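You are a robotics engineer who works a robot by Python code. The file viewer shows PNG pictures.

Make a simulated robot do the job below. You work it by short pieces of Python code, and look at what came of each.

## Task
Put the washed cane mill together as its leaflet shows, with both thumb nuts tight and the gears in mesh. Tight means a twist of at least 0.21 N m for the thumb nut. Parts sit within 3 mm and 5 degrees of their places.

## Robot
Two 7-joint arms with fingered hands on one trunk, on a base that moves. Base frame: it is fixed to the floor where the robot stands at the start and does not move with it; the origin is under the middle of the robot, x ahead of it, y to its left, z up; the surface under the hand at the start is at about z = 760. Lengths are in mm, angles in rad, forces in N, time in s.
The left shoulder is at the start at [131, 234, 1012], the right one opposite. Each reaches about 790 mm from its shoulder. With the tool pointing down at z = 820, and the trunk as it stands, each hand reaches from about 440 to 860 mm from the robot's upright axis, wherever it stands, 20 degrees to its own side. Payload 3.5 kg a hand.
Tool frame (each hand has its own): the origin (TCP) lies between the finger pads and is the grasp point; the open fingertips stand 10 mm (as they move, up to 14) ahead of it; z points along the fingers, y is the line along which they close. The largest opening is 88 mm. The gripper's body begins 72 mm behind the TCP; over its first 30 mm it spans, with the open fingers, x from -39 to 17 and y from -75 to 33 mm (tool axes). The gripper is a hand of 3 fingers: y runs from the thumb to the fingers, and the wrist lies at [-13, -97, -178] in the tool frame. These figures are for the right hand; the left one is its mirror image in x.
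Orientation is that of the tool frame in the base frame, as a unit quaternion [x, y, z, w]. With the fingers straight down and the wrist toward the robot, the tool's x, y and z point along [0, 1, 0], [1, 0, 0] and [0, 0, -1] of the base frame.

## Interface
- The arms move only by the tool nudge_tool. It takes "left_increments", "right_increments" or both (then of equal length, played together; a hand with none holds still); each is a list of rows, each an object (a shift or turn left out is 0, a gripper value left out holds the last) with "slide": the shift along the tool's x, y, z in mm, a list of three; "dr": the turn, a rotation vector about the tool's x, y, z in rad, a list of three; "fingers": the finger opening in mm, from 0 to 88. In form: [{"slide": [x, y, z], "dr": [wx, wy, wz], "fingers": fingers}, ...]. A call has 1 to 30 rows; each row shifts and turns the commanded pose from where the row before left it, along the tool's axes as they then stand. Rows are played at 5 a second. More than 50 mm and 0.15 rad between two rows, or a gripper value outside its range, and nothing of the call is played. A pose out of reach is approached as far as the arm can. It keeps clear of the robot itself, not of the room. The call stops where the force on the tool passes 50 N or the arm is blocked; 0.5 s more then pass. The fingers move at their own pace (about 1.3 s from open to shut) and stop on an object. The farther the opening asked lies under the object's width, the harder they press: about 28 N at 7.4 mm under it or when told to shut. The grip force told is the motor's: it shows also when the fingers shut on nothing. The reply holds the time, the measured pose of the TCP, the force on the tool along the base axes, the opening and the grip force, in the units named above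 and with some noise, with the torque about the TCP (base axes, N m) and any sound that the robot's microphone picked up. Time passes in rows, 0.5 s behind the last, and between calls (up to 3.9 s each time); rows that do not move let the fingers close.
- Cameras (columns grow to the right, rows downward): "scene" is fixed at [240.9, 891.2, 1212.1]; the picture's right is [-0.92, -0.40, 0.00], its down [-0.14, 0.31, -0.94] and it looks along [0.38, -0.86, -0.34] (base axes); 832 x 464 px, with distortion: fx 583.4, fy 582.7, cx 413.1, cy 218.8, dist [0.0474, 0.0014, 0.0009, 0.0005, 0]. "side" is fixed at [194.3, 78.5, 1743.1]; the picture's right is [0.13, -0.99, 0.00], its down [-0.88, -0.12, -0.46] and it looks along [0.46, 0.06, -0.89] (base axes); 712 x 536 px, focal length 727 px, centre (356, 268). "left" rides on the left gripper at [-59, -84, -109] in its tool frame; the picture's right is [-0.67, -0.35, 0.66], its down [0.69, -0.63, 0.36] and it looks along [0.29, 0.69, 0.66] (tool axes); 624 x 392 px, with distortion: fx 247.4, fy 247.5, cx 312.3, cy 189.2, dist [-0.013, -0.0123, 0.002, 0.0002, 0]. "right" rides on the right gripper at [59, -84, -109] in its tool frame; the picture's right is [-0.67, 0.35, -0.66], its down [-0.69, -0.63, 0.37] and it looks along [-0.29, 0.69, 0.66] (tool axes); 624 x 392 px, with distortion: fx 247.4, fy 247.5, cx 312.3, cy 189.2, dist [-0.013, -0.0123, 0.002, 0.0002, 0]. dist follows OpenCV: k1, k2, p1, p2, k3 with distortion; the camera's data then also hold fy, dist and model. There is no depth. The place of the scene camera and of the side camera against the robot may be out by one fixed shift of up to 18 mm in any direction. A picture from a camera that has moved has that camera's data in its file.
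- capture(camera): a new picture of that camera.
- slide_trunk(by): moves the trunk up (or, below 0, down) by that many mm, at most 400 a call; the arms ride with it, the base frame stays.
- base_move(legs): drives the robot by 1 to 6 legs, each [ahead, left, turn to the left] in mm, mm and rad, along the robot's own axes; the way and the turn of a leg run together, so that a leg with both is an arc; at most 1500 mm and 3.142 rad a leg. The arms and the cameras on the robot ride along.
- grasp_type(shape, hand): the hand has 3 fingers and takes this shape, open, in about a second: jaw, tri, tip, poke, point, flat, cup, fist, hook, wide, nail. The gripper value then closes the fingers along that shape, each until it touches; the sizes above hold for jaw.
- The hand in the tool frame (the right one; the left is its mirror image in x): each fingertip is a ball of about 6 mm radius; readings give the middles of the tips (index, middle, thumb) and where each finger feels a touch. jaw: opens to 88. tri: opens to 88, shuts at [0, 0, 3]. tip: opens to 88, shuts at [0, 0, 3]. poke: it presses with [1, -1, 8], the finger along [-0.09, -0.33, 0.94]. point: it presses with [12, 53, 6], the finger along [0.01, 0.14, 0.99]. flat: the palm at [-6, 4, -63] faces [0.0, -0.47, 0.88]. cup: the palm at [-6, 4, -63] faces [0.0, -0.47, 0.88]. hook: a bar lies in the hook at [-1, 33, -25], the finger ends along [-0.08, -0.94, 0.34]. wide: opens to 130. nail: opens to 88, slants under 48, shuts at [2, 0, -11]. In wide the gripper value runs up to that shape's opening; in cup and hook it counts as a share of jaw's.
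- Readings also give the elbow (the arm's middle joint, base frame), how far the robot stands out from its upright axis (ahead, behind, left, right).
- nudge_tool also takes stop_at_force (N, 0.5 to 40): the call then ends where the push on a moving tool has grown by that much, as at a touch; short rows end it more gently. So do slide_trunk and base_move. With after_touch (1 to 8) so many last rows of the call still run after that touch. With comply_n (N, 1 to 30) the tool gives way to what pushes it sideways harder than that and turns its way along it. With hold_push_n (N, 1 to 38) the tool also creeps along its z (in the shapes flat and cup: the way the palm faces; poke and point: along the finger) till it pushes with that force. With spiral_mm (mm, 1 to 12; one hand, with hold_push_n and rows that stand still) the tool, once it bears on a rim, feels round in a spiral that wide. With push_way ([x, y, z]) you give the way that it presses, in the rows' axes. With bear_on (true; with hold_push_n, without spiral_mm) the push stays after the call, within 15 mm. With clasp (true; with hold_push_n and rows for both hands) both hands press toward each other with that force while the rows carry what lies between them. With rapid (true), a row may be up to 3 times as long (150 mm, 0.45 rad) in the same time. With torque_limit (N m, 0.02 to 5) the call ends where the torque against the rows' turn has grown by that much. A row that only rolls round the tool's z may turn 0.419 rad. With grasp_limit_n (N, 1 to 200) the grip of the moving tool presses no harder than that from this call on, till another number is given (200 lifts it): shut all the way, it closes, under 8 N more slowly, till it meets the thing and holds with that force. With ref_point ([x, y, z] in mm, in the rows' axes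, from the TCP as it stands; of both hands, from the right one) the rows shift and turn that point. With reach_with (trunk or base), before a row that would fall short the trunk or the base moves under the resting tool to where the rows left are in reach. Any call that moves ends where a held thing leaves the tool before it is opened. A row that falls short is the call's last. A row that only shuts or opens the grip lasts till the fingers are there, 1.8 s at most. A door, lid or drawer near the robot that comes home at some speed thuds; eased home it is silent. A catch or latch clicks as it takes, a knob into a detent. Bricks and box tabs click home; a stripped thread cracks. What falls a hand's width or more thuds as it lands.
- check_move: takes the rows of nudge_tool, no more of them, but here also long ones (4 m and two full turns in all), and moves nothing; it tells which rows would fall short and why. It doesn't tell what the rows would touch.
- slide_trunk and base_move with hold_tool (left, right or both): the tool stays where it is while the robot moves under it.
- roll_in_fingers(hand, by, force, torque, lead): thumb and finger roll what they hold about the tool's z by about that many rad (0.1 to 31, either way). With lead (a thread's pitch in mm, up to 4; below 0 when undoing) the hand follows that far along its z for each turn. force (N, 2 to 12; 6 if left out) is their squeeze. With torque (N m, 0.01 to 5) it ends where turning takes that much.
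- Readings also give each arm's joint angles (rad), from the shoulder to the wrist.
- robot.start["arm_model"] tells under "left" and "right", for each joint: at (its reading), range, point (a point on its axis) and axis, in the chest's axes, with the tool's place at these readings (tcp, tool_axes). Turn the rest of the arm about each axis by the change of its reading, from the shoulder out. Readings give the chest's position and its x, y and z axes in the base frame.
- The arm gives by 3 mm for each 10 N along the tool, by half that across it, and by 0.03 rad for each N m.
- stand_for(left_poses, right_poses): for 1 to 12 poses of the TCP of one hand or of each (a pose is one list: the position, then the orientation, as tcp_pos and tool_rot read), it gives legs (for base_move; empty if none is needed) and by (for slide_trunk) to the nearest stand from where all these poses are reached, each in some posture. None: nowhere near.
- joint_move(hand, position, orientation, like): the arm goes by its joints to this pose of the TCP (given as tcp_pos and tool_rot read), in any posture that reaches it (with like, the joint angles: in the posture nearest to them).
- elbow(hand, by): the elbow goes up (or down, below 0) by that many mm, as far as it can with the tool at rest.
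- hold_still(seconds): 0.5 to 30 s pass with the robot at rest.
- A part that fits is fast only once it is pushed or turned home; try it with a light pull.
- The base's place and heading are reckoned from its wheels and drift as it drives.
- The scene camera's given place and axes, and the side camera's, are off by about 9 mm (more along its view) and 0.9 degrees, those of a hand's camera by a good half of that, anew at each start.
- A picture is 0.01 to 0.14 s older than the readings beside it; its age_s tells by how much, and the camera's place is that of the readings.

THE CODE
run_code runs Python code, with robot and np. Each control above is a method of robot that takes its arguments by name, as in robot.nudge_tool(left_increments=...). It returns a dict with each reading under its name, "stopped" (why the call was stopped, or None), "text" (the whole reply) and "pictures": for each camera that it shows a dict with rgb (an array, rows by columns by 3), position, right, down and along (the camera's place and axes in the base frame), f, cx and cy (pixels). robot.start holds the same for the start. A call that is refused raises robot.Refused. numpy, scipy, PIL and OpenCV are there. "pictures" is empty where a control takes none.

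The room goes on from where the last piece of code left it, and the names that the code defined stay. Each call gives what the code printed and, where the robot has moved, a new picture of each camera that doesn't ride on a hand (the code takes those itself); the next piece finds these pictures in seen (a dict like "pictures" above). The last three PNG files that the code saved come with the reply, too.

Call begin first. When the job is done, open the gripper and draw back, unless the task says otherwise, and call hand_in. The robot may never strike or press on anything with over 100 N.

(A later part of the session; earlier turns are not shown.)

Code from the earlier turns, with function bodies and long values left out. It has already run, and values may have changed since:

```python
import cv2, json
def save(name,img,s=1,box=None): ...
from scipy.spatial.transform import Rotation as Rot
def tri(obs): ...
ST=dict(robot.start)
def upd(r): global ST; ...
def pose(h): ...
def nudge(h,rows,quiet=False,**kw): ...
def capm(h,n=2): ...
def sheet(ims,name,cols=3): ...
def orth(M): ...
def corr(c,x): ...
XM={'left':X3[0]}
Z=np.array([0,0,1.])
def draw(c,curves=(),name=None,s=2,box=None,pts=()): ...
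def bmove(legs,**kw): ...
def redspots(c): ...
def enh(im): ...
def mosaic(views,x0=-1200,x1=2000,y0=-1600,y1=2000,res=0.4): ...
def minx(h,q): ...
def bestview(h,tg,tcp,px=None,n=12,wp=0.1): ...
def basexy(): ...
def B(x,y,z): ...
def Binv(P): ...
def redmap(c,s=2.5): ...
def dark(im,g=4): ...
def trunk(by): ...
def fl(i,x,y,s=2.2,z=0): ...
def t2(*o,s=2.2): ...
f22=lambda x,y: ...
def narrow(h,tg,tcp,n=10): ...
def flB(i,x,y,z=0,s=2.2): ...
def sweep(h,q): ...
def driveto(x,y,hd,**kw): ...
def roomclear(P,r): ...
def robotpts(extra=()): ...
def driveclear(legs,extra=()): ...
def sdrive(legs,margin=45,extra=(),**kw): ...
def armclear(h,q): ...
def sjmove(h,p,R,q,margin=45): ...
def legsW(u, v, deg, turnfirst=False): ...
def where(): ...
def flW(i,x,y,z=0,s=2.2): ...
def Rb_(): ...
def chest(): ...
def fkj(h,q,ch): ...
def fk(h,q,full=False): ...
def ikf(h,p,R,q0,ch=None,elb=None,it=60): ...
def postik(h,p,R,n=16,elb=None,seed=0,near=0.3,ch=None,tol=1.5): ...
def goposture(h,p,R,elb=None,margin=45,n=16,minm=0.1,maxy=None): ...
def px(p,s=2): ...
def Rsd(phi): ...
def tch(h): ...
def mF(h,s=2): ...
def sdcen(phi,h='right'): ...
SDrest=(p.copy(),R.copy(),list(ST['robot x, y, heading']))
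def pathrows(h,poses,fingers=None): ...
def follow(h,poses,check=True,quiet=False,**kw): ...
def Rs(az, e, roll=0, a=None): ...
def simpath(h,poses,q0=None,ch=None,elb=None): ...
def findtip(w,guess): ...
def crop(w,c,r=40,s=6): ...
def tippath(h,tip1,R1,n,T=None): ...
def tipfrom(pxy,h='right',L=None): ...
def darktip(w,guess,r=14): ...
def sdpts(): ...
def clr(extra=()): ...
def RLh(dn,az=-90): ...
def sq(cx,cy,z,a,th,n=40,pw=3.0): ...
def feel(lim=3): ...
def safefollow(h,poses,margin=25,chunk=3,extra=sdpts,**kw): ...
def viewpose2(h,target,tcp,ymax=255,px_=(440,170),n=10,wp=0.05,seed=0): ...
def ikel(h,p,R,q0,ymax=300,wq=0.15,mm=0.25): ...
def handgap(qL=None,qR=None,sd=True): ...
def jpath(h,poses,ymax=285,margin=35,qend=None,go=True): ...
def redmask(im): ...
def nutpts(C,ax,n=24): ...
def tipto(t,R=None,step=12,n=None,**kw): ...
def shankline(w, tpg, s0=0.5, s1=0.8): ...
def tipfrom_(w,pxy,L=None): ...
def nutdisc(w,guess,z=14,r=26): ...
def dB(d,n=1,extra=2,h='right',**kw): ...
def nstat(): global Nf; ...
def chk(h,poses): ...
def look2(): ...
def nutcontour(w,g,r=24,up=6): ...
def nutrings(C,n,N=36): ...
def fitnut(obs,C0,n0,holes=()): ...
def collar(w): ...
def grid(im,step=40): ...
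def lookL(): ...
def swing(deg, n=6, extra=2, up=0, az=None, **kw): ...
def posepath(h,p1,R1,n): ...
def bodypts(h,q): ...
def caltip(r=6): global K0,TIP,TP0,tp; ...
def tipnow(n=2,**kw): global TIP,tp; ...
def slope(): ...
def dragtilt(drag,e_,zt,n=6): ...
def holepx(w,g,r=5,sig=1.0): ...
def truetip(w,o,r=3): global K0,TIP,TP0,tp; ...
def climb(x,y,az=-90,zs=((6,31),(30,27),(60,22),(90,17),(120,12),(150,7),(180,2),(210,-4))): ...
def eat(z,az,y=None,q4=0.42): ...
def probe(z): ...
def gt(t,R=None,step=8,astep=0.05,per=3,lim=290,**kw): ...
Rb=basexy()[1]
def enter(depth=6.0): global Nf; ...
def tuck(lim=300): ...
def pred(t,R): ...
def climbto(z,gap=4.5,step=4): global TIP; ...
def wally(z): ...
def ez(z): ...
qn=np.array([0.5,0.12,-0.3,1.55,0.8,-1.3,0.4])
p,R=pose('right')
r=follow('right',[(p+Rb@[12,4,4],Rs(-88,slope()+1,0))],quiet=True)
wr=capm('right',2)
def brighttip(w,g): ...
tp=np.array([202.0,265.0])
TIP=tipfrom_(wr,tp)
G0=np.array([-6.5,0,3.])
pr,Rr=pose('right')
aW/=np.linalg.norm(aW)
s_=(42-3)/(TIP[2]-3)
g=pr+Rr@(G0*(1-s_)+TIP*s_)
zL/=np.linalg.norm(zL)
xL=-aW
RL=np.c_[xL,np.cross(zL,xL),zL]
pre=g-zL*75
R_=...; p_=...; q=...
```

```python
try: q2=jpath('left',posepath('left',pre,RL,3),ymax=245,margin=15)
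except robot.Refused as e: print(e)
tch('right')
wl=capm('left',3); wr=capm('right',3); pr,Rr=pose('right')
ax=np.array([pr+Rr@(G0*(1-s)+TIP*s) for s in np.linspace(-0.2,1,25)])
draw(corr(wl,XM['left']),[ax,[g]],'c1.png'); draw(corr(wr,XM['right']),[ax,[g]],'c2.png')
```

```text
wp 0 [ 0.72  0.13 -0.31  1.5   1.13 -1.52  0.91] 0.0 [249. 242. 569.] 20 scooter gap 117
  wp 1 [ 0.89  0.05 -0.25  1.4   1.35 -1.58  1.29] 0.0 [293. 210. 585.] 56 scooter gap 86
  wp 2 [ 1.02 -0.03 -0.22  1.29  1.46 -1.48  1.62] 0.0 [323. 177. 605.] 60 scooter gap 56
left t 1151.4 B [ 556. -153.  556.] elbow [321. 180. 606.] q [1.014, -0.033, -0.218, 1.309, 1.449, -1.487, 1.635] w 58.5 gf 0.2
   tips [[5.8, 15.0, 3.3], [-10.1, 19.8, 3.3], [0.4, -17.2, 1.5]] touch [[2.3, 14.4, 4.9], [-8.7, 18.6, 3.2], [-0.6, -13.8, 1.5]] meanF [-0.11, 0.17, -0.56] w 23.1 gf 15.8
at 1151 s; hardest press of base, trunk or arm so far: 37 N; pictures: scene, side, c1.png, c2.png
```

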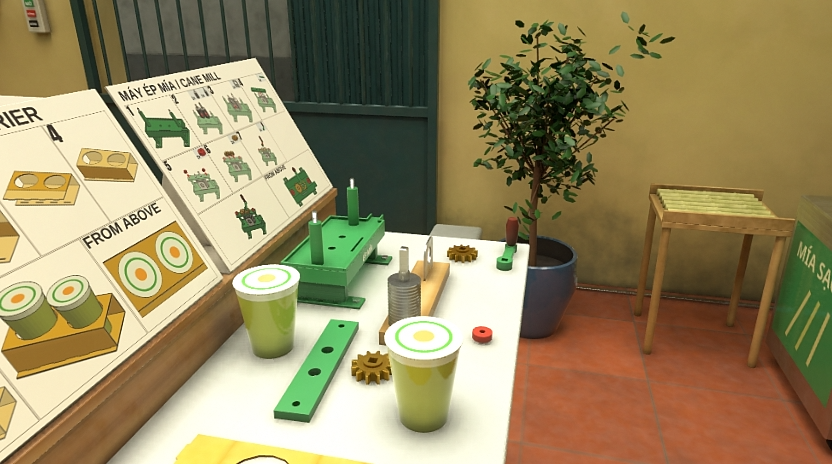

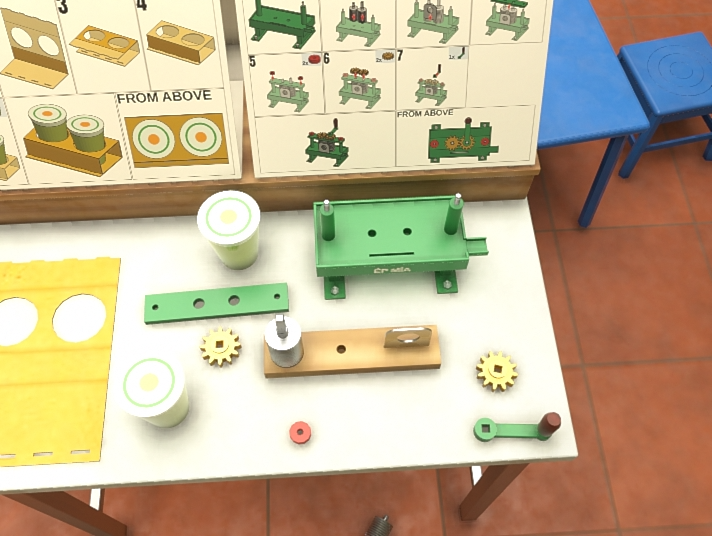

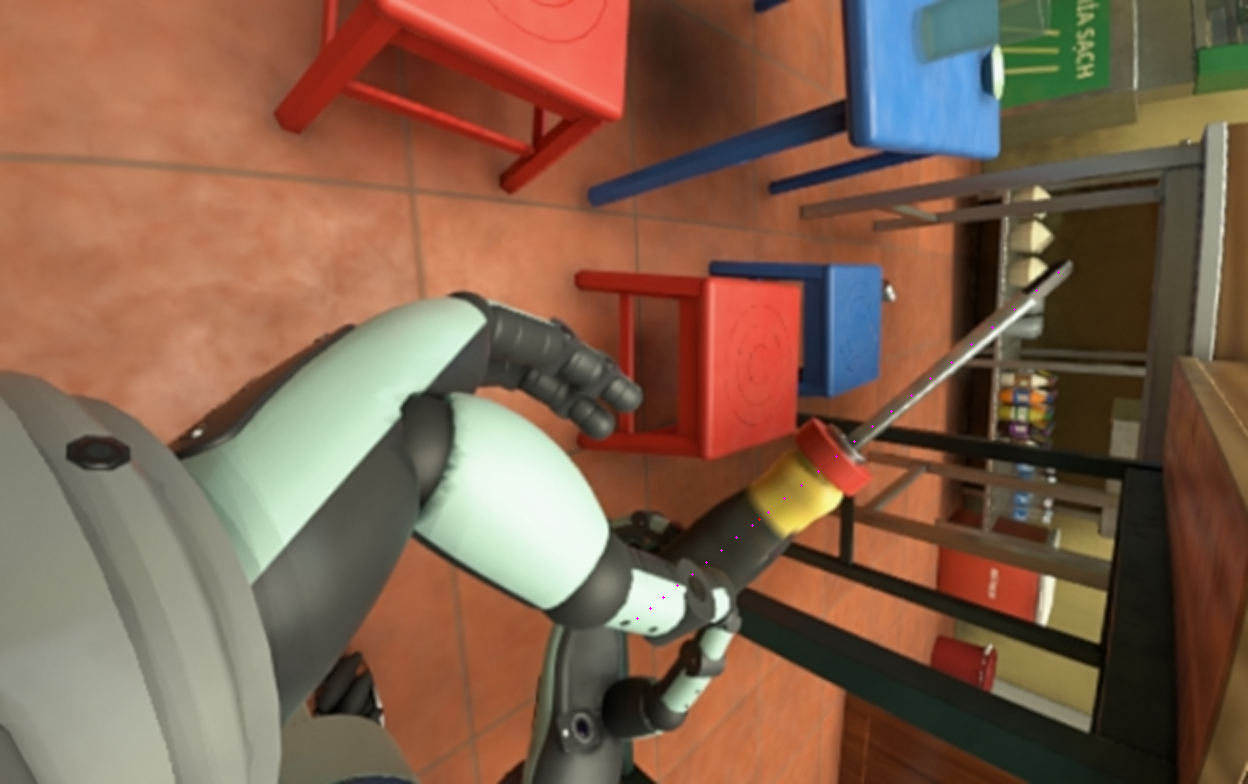

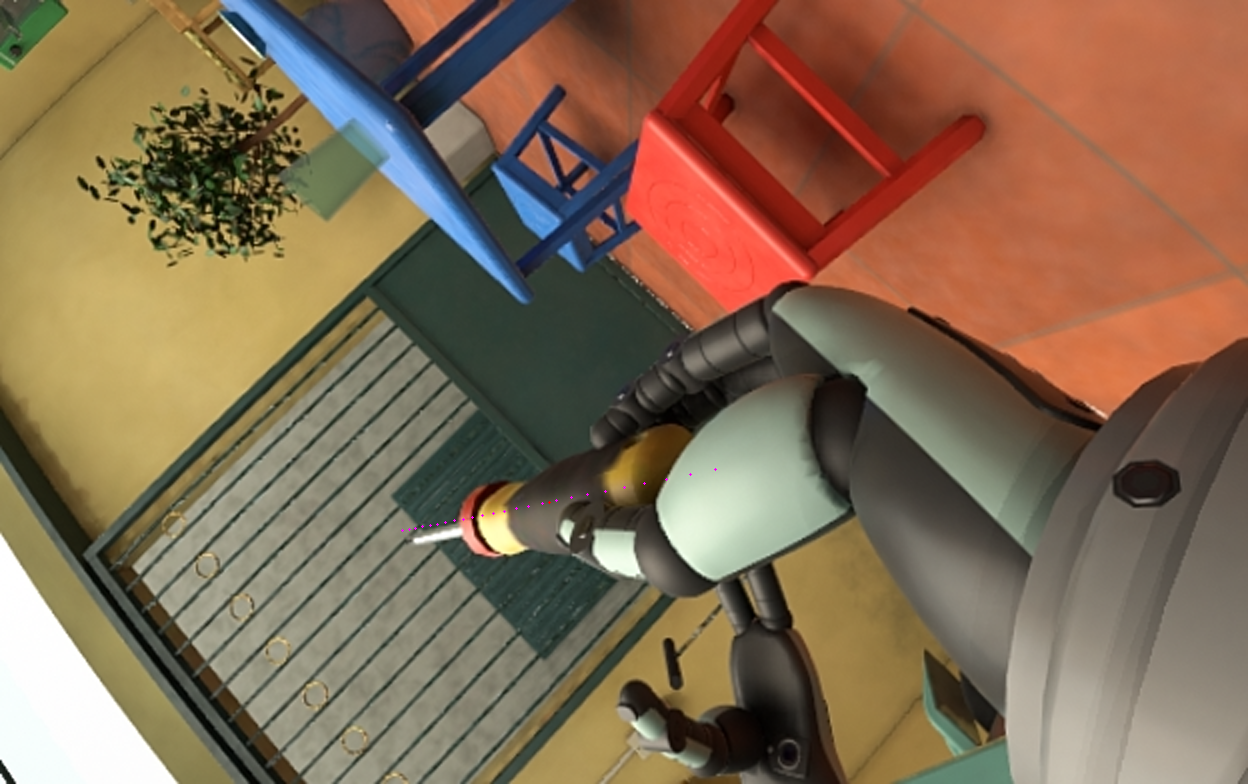

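```python
tp=np.array([207.0,270.5]); P,e=tri([(corr(wr,XM['right']),tp),(corr(wl,XM['left']),(535.5,130.5))]); print(Rr.T@(P-pr),e); TIP=tipfrom_(wr,tp); print(TIP)
aW=Rr@(TIP-G0); aW/=np.linalg.norm(aW); s_=(41-3)/(TIP[2]-3); g=pr+Rr@(G0*(1-s_)+TIP*s_)
zL=np.cross(aW,Z); zL/=np.linalg.norm(zL); xL=-aW; RL=np.c_[xL,np.cross(zL,xL),zL]; gl=g-zL*2.0
for d,kw in ((25,{}),(0,dict(stop_at_force=2.5))):
    r=follow('left',posepath('left',gl-RL[:,2]*d,RL,3),quiet=True,**kw); e_=Binv(ST['left_elbow']); print(d,e_.round(0),r and r['stopped'])
    if r is None or r['stopped'] or e_[1]>272: ok=False; break
pl,Rl=pose('left'); print('axis in left tool',Rl.T@(g-pl),Binv(ST['left_elbow']))
wl=capm('left',3); wr=capm('right',2); pr,Rr=pose('right'); ax=np.array([pr+Rr@(G0*(1-s)+TIP*s) for s in np.linspace(-0.2,1,25)]); lt=[pl+Rl@np.array(t_) for t_ in ST['left_fingertips']]
sheet([draw(corr(wl,XM['left']),[ax,[g]],s=3,box=(220,60,520,340)),draw(corr(wr,XM['right']),[ax,[g],lt],s=3,box=(120,100,420,380))],'c1.png',2); tch('right')
```

```text
[  0.29   7.07 177.06] [1.7, 1.7]
[  0.05   8.35 175.8 ]
25 [321. 187. 601.] None
0 [330. 181. 606.] None
axis in left tool [-0.72  1.97  0.46] [330.49 181.49 605.5 ]
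   tips [[5.8, 15.0, 3.3], [-10.1, 19.8, 3.3], [0.4, -17.2, 1.5]] touch [[1.8, 14.1, 4.8], [-8.6, 17.9, 3.1], [-0.5, -12.6, 2.0]] meanF [-0.11, 0.17, -0.56] w 23.3 gf 15.3
at 1154 s; hardest press of base, trunk or arm so far: 37 N; pictures: scene, side, c1.png
```

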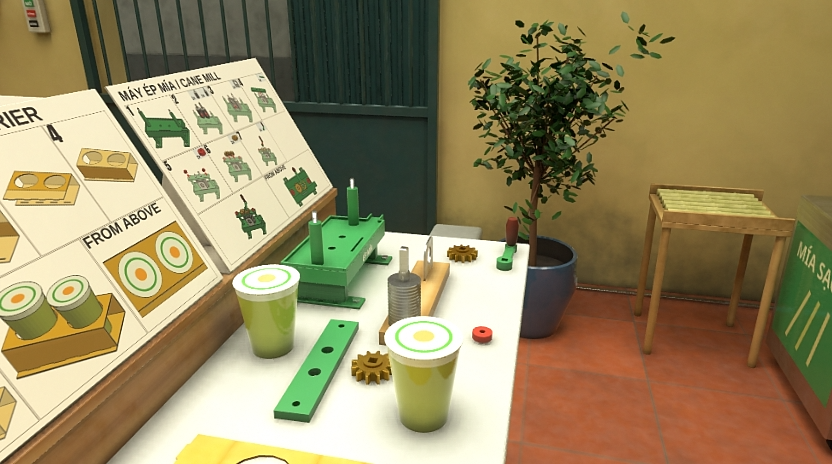

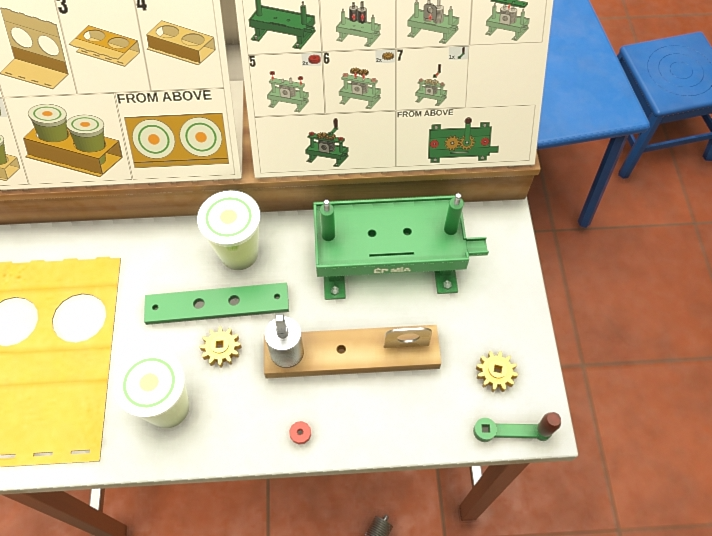

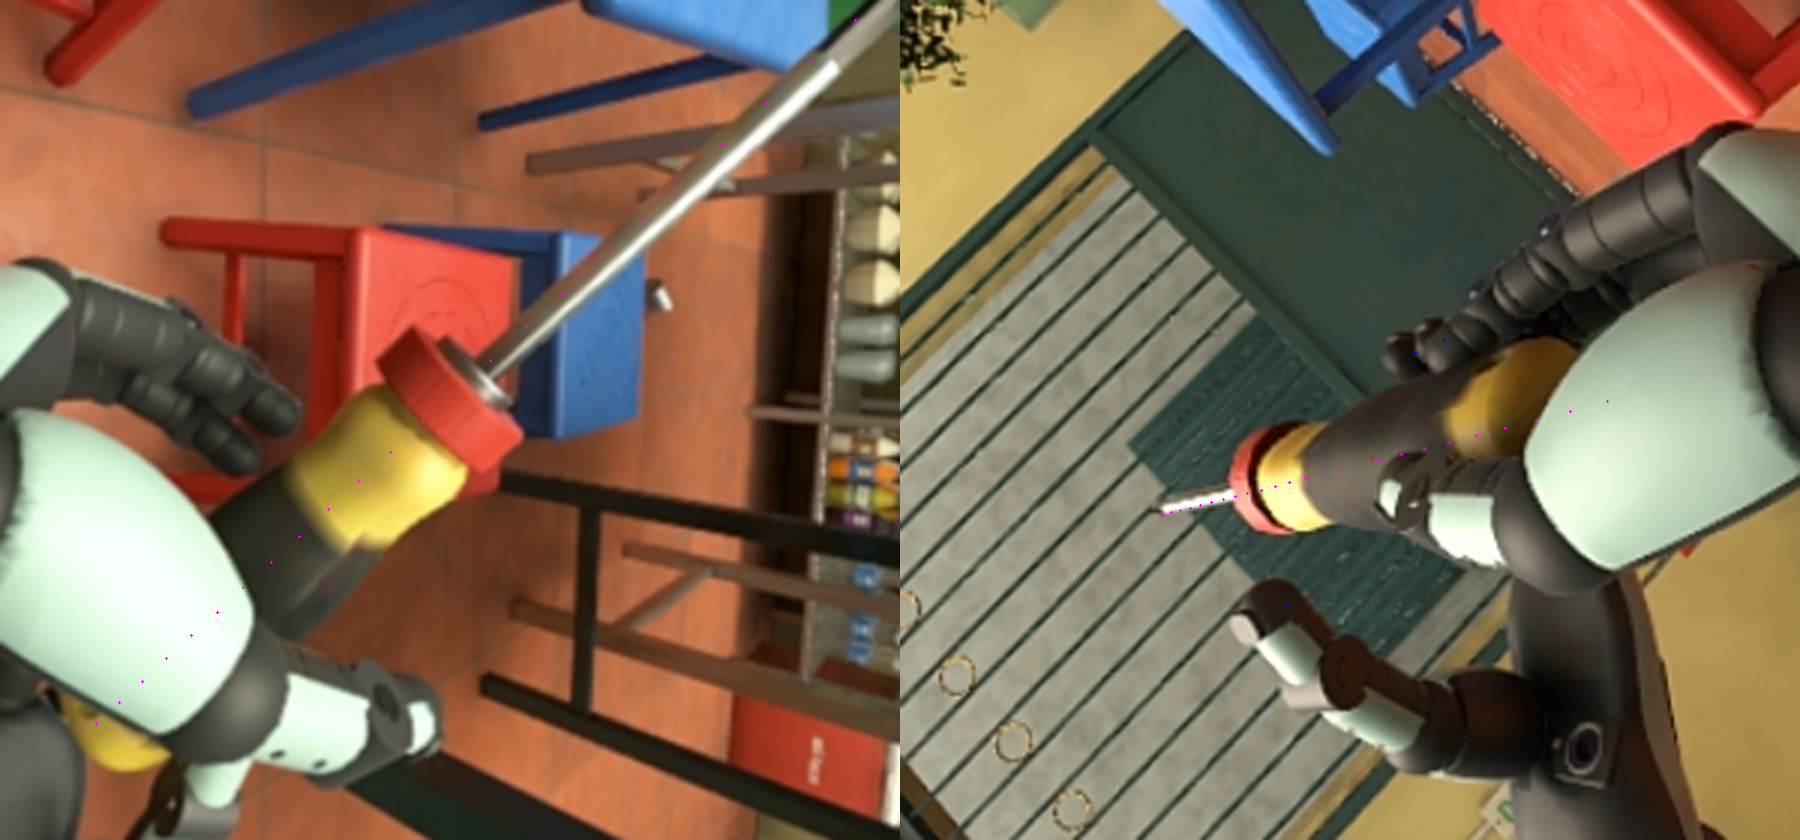

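```python
nudge('left',[{'slide':[3.5,1.5,-0.8]},{'fingers':40},{},{}],quiet=True)
nudge('left',[{'fingers':0},{},{},{}],grasp_limit_n=5,quiet=True); tch('left'); tch('right')
nudge('left',[{'fingers':0},{},{},{}],grasp_limit_n=12,quiet=True); tch('left'); tch('right')
wl=capm('left',3); wr=capm('right',2); pr,Rr=pose('right'); pl,Rl=pose('left'); lt=[pl+Rl@np.array(t_) for t_ in ST['left_fingertips']]
print([Rl.T@(pr+Rr@(G0*(1-s)+TIP*s)-pl) for s in (0.15,0.2,0.25)])
sheet([draw(corr(wl,XM['left']),[ax,[g]],s=3,box=(220,60,520,340)),draw(corr(wr,XM['right']),[ax,[g],lt],s=3,box=(120,100,420,380))],'c1.png',2)
```

```text
tips [[-5.2, 18.6, 2.8], [9.1, 20.8, 3.4], [-0.4, -18.7, 2.4]] touch [[-4.8, 13.5, 1.6], [9.8, 16.0, 0.3], [0.9, -14.8, 1.1]] meanF [-0.18, -0.23, -0.03] w 29.2 gf 5.2
   tips [[6.4, 13.5, 3.2], [-8.8, 20.2, 3.3], [0.4, -17.2, 1.5]] touch [[2.2, 11.9, 3.3], [-9.4, 18.3, 3.1], [-1.2, -14.6, 1.9]] meanF [0.2, 0.18, -0.48] w 23.0 gf 16.3
   tips [[-5.4, 16.8, 2.8], [8.6, 19.4, 2.6], [-0.1, -18.6, 1.9]] touch [[-4.7, 14.5, 1.9], [10.2, 15.9, 1.7], [1.6, -14.3, 1.2]] meanF [-0.6, -1.01, 0.03] w 25.0 gf 12.7
   tips [[5.4, 13.6, 3.2], [-8.8, 20.2, 3.3], [0.4, -17.2, 1.5]] touch [[2.7, 12.7, 3.0], [-8.1, 17.3, 2.9], [-0.4, -14.0, 1.8]] meanF [0.72, 0.95, -0.39] w 22.6 gf 13.3
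[array([ 8.63, -0.98,  1.76]), array([-0.02, -1.04,  1.8 ]), array([-8.68, -1.11,  1.85])]
at 1158 s; hardest press of base, trunk or arm so far: 37 N; pictures: scene, side, c1.png
```

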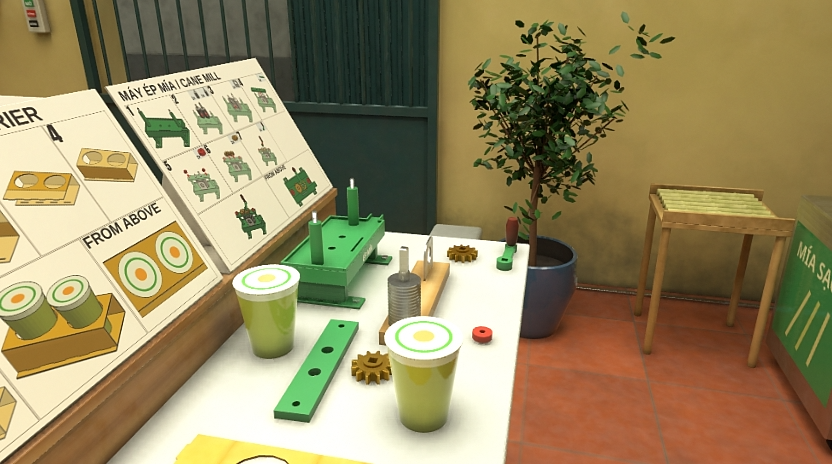

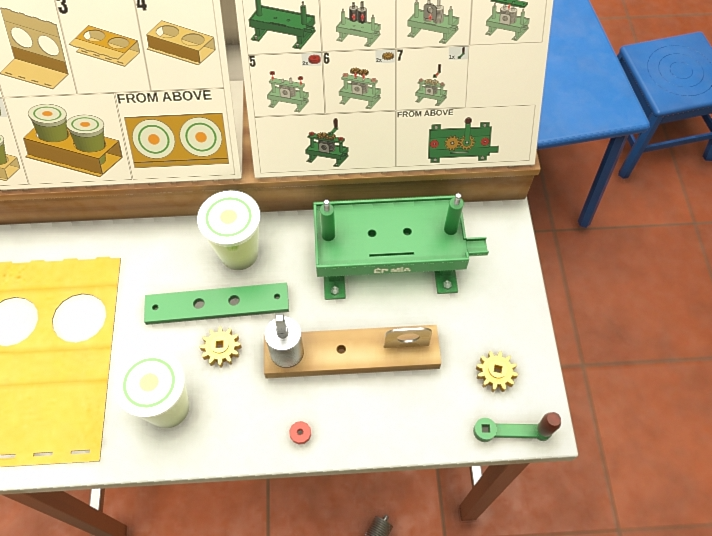

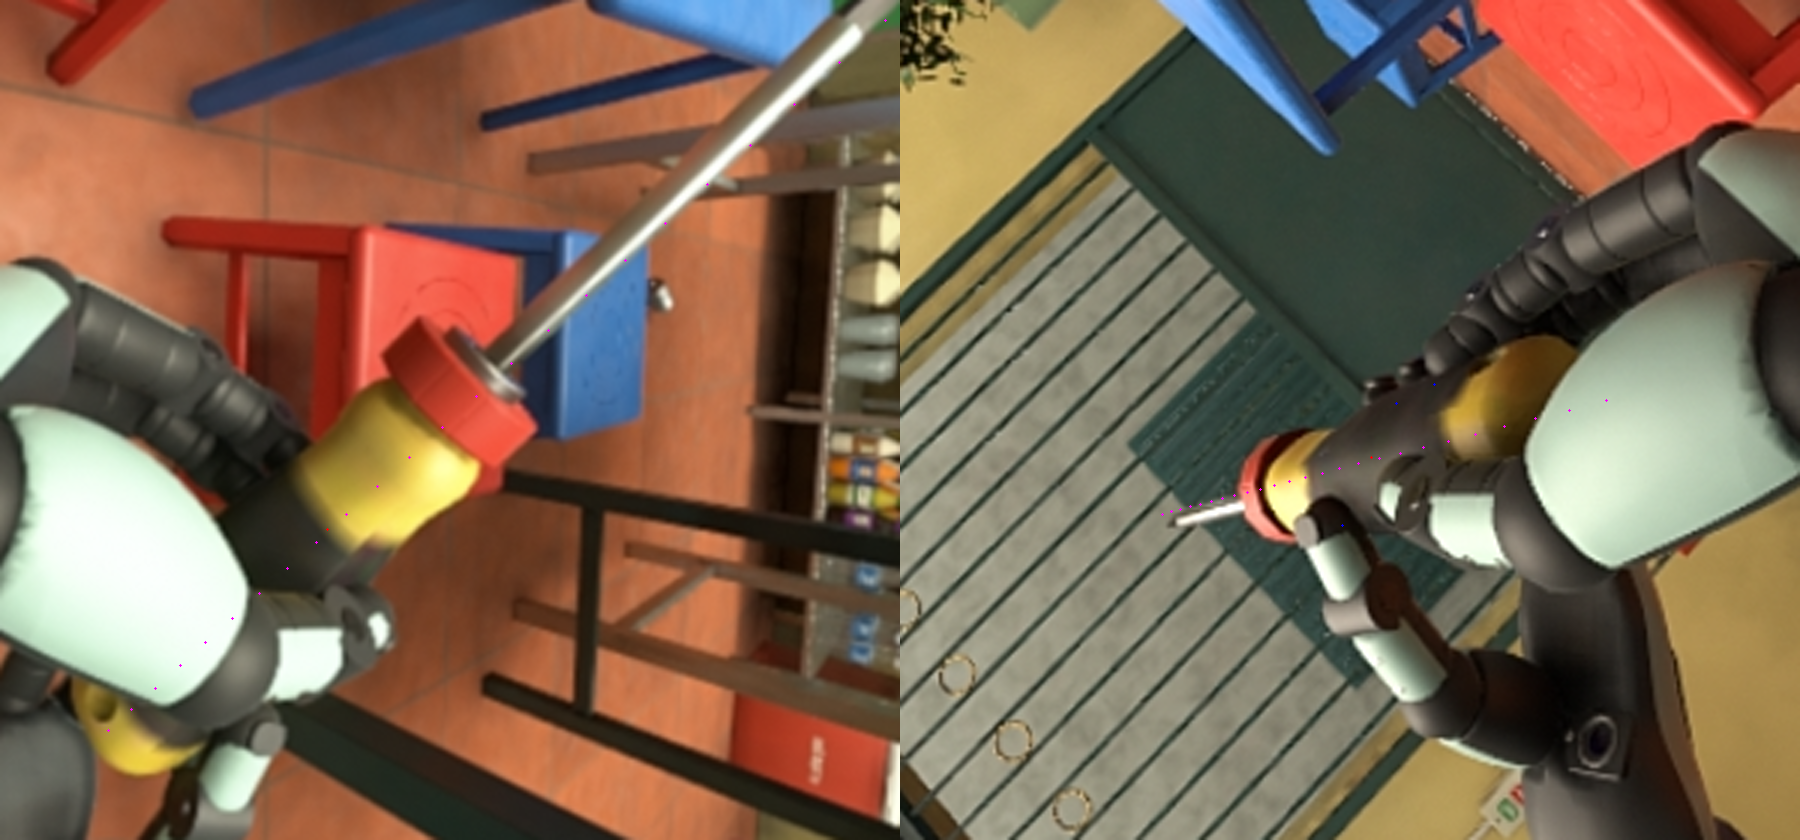

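```python
nudge('right',[{'fingers':32},{},{},{'fingers':42},{}],quiet=True); tch('left')
wl=capm('left',2); wr=capm('right',2); pr,Rr=pose('right'); pl,Rl=pose('left')
sheet([grid(cv2.resize(wl['rgb'][10:290,320:620],None,fx=3,fy=3,interpolation=cv2.INTER_CUBIC),60),grid(cv2.resize(wr['rgb'][180:320,180:330],None,fx=6,fy=6,interpolation=cv2.INTER_CUBIC),60)],'c1.png',2)
```

```text
tips [[-5.4, 16.8, 2.8], [8.6, 19.4, 2.6], [-0.1, -18.6, 1.9]] touch [[-4.2, 14.2, 1.8], [9.2, 16.3, 1.9], [0.2, -13.9, 1.4]] meanF [-0.21, -0.4, 0.08] w 25.1 gf 11.9
at 1161 s; hardest press of base, trunk or arm so far: 37 N; pictures: scene, side, c1.png
```

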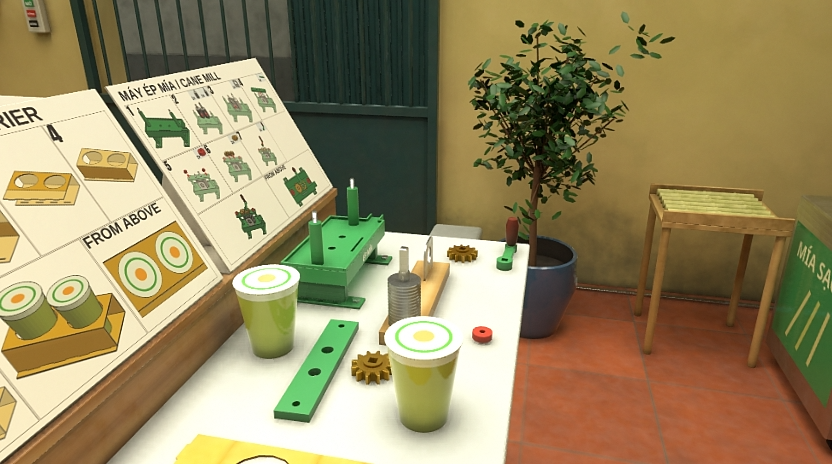

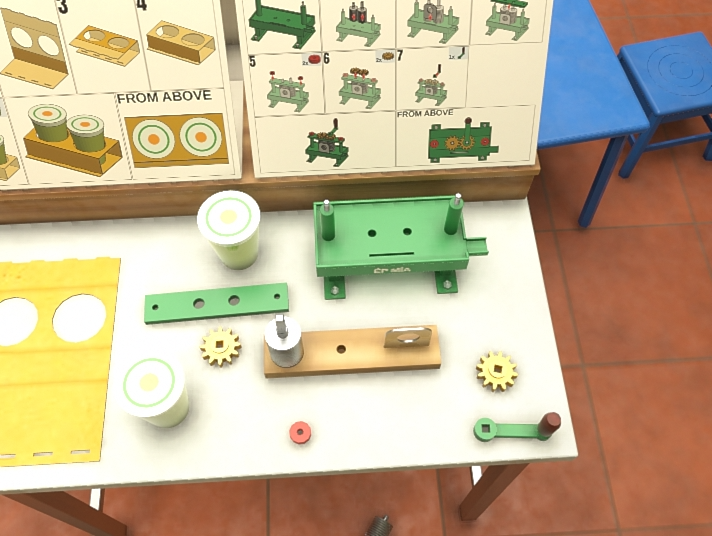

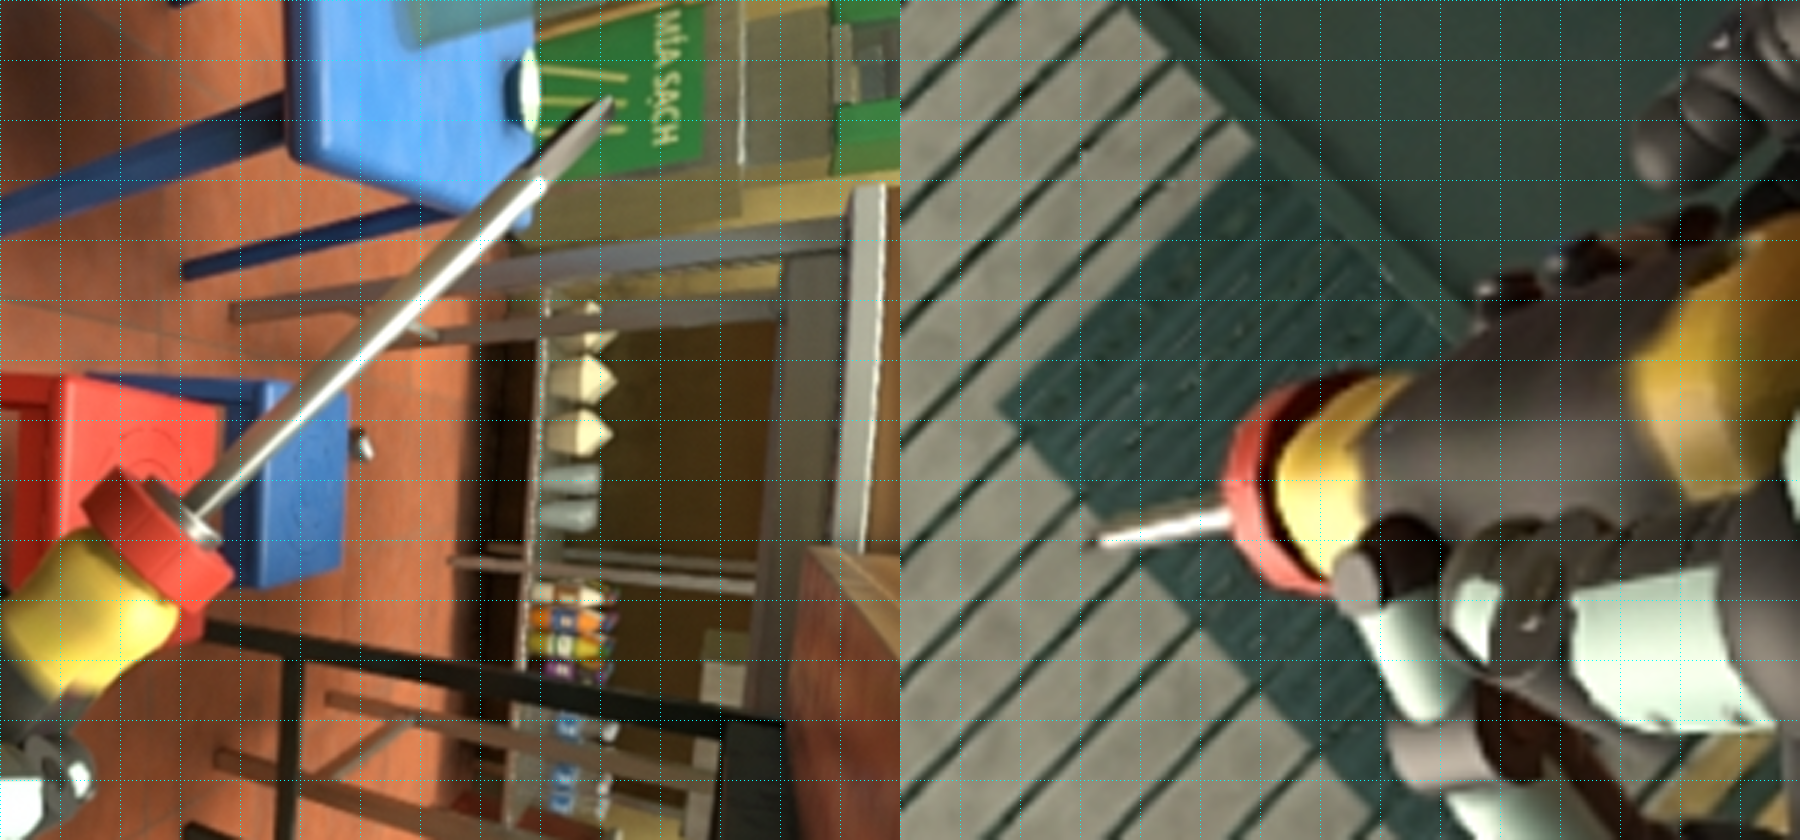

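```python
P,e=tri([(corr(wr,XM['right']),(211.3,270)),(corr(wl,XM['left']),(523.7,43))]); print(Rr.T@(P-pr),e)
gL=pl+Rl@np.array([0,0,0.5]); aW=(P-gL)/np.linalg.norm(P-gL); print(Rr.T@aW,Rr.T@(gL-pr))
gW=gL-aW*((gL-pr)@aW-3-4); print('G',Rr.T@(gW-pr))
ades=np.array([0,-0.03,1]); ades/=np.linalg.norm(ades)
Q=Rot.align_vectors([aW],[Rr@ades])[0].as_matrix(); Rn=Q@Rr; pn=gW-Rn@np.array([0.3,0,3])
follow('right',posepath('right',pn,Rn,3),stop_at_force=3); print(Binv(ST['right_elbow']))
feel(4); print(Binv(ST['right_elbow'])); tch('left')
wr=capm('right',2); save('c1.png',wr['rgb'],3,box=(120,100,420,380))
```

```text
[ -3.27  12.49 176.23] [0.4, 0.4]
[0.02 0.07 1.  ] [-6.7   2.68 36.99]
G [-7.43  0.58  7.16]
right t=1161.6 p [2147.3  532.4  532.3] yaw/pitch/roll [ -98.93   54.59 -178.54] F [ 0.6  0.  -0.1] T [ 0.01 -0.02  0.  ] w 40.3 gf 0.1  
[  74.09 -272.73  576.6 ]
   tips [[4.8, 20.1, 3.1], [-9.5, 20.4, 3.0], [0.2, -20.8, 2.4]] touch [[3.9, 15.7, 2.1], [-8.5, 15.0, 3.1], [-1.5, -16.0, 4.0]] meanF [0.03, -0.26, -0.2] w 28.2 gf 3.4
   circle [-2.8  0.2 21.3] leftF [0.04, 0.05, -0.21]
[  76.61 -272.29  576.2 ]
   tips [[-5.4, 16.8, 2.8], [8.6, 19.4, 2.6], [-0.1, -18.6, 1.9]] touch [[-4.4, 13.8, 2.3], [10.1, 15.8, 2.6], [0.5, -13.4, 1.0]] meanF [0.04, 0.05, -0.21] w 24.8 gf 11.5
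at 1163 s; hardest press of base, trunk or arm so far: 37 N; pictures: scene, side, c1.png
```

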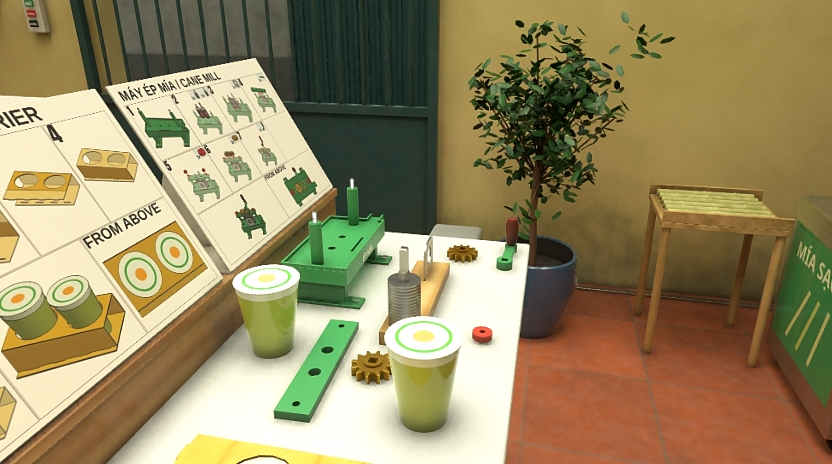

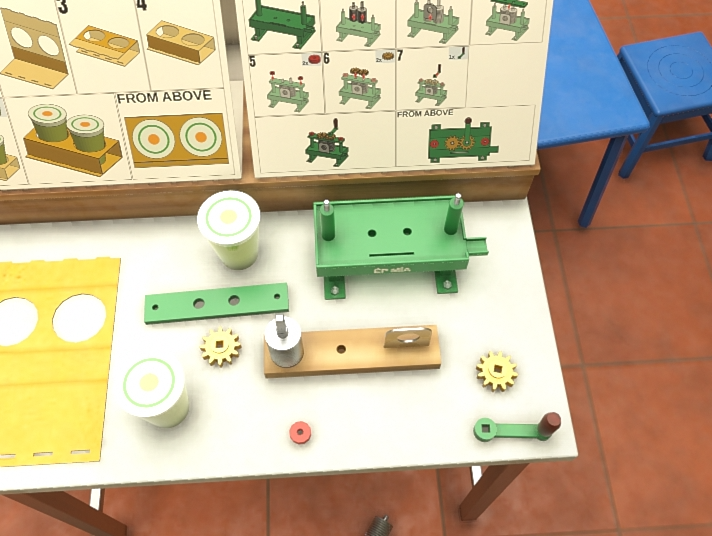

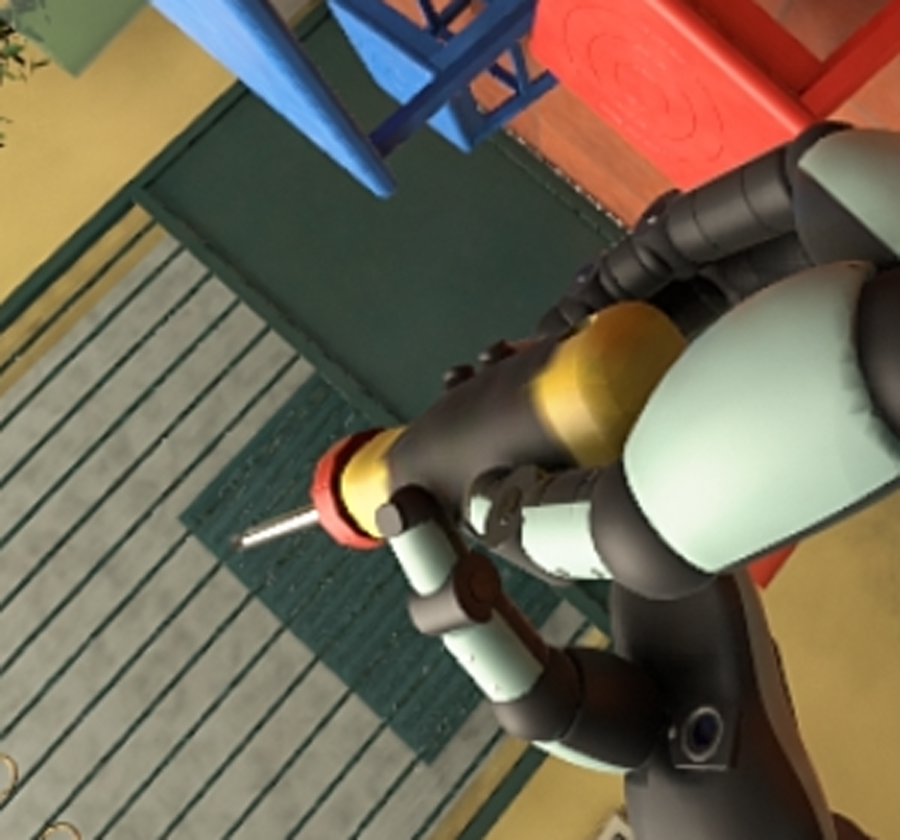

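```python
nudge('right',[{'fingers':34},{},{'slide':[-2.3,0,0]},{}],quiet=True)
nudge('right',[{'fingers':19},{},{},{},{},{}],grasp_limit_n=17,quiet=True); tch('right'); print(sdcen(0),ST['left_mean force'])
d_=ST['right_fingertips'][0][1]-ST['right_fingertips'][1][1]
ok=ST['right_finger_force']>9 and -0.4<d_<2.6
print(ok,d_)
if ok:
    nudge('left',[{'fingers':34},{},{}],quiet=True); tch('right')
    nudge('left',[{'fingers':60},{},{'slide':[0,0,-15]},{'slide':[0,0,-30]}],quiet=True); print(Binv(ST['left_elbow']),ST['stands out']); tch('right')
wr=capm('right',2); wl=capm('left',2)
sheet([grid(cv2.resize(wl['rgb'][10:290,320:620],None,fx=3,fy=3,interpolation=cv2.INTER_CUBIC),60),grid(cv2.resize(wr['rgb'][180:320,180:330],None,fx=6,fy=6,interpolation=cv2.INTER_CUBIC),60)],'c1.png',2)
print(driveclear([[-465,0,0]],sdpts()))
```

```text
tips [[6.6, 19.0, 3.2], [-10.0, 18.6, 3.7], [-0.5, -19.9, 1.6]] touch [[5.2, 16.3, 2.6], [-8.8, 15.3, 3.5], [-1.1, -15.6, 2.7]] meanF [-0.53, -0.33, 0.41] w 23.7 gf 17.3
[-1.3  0.3 20.2] [0.44, 0.37, 0.08]
True 0.3999999999999986
   tips [[6.6, 19.0, 3.2], [-10.0, 18.6, 3.7], [-0.5, -19.9, 1.6]] touch [[5.0, 16.3, 3.0], [-9.1, 15.8, 3.4], [-0.7, -15.9, 3.0]] meanF [0.01, -0.24, 0.33] w 23.8 gf 17.3
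[349.75 235.14 614.8 ] [600.0, 259.0, 309.0, 341.0]
   tips [[5.4, 19.6, 3.4], [-9.3, 18.0, 3.2], [-0.5, -19.9, 1.6]] touch [[3.8, 16.3, 3.0], [-9.1, 14.6, 2.9], [-1.0, -16.2, 3.2]] meanF [0.01, -0.24, 0.33] w 23.9 gf 17.4
(51, 'scooter', 0, array([165., 236., 886.]))
at 1171 s; hardest press of base, trunk or arm so far: 37 N; pictures: scene, side, c1.png
```

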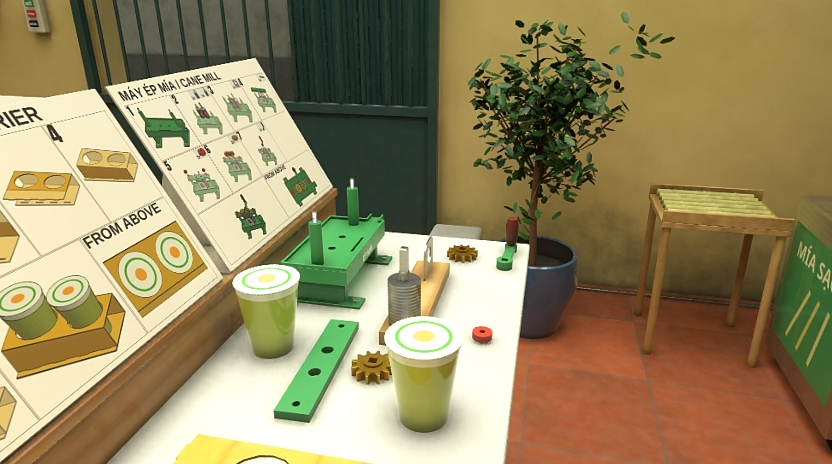

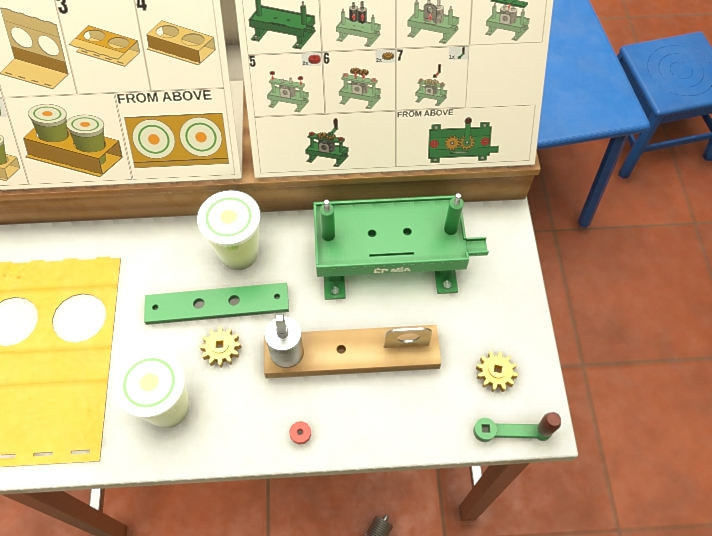

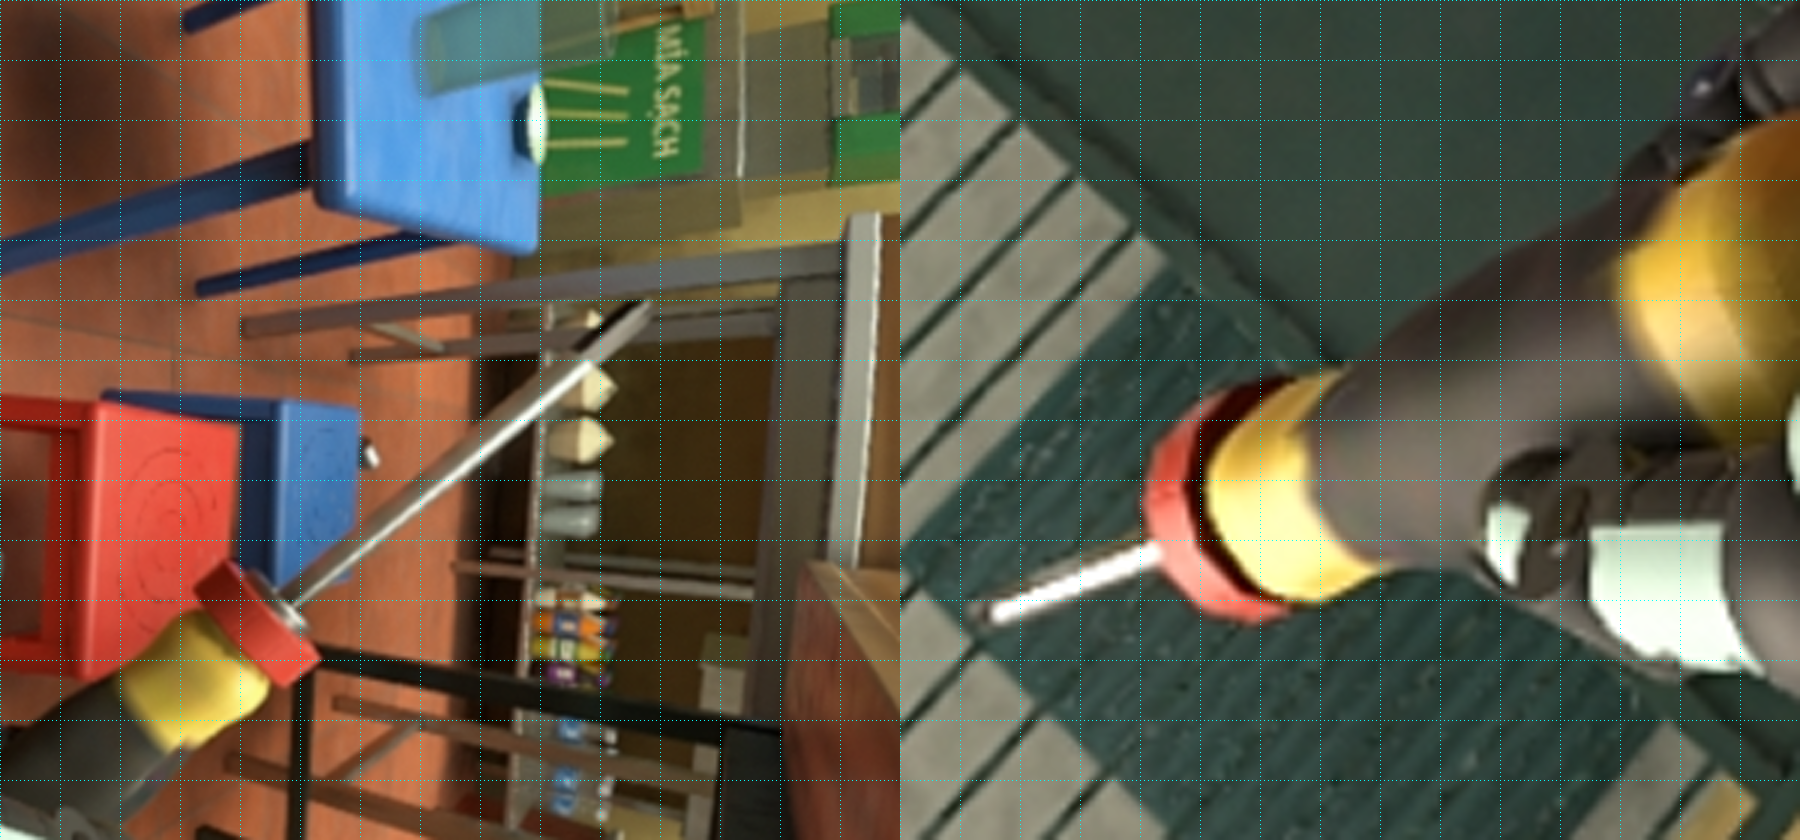

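```python
pr,Rr=pose('right'); P,e=tri([(corr(wr,XM['right']),(192.2,282.3)),(corr(wl,XM['left']),(536.4,110.7))]); TIP=Rr.T@(P-pr); LSD=float(np.linalg.norm(TIP)); tp=np.array([192.2,282.3]); print(TIP,e)
r=sdrive([[-460,0,0]],margin=45,extra=sdpts()); Rb=basexy()[1]; where(); tch('right')
if r and not r['stopped']:
    pl,Rl=pose('left'); follow('left',[(pl-Rl[:,2]*35,Rl),(pl-Rl[:,2]*70,Rl)],quiet=True); print(Binv(ST['left_elbow']),clr(sdpts()))
    for k in range(2):
        r=upd(robot.slide_trunk(by=100.)); print(r['stopped'],ST['trunk travel left (down, up)'],Binv(ST['chest position']).round(0),'L',Binv(pose('left')[0]).round(0),Binv(ST['left_elbow']).round(0),'R',Binv(pose('right')[0]).round(0),Binv(ST['right_elbow']).round(0),clr(sdpts()),round(slope()))
        if r['stopped'] or clr(sdpts())[0]<40: break
    tch('right')
wr=capm('right',2); wl=capm('left',2); save('a.png',wr['rgb'],2); save('b.png',wl['rgb'],2)
```

```text
[  6.36 -10.23 169.94] [0.1, 0.1]
clearance (51, 'scooter', 0, array([165., 236., 886.]))
base [2172.1, 1524.4, -1.385] stop None [600.0, 258.0, 309.0, 341.0]
base uv [1665. 1140.] hd -89.7
   tips [[5.4, 19.6, 3.4], [-9.3, 18.0, 3.2], [-1.1, -20.2, 2.1]] touch [[4.4, 14.9, 3.1], [-9.1, 15.7, 2.3], [-2.3, -17.3, 4.0]] meanF [0.01, -0.24, 0.33] w 23.9 gf 17.1
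[349.44 274.06 615.9 ] (23, 'scooter')
None [-100.0, 354.0] [  73.    1. 1010.] L [ 566. -107.  650.] [330. 238. 777.] R [ 499. -202.  630.] [  98. -283.  699.] (59, 'scooter') -39
None [-200.0, 255.0] [  26.    1. 1122.] L [ 569. -108.  759.] [325. 165. 960.] R [ 497. -203.  730.] [  84. -260.  814.] (110, 'door2') -39
   tips [[5.8, 18.8, 2.6], [-9.3, 18.0, 3.2], [0.9, -20.5, 2.1]] touch [[5.0, 16.0, 3.1], [-7.4, 15.0, 2.5], [0.4, -15.8, 2.6]] meanF [0.01, -0.24, 0.33] w 23.5 gf 16.5
at 1178 s; hardest press of base, trunk or arm so far: 37 N; pictures: scene, side, a.png, b.png
```

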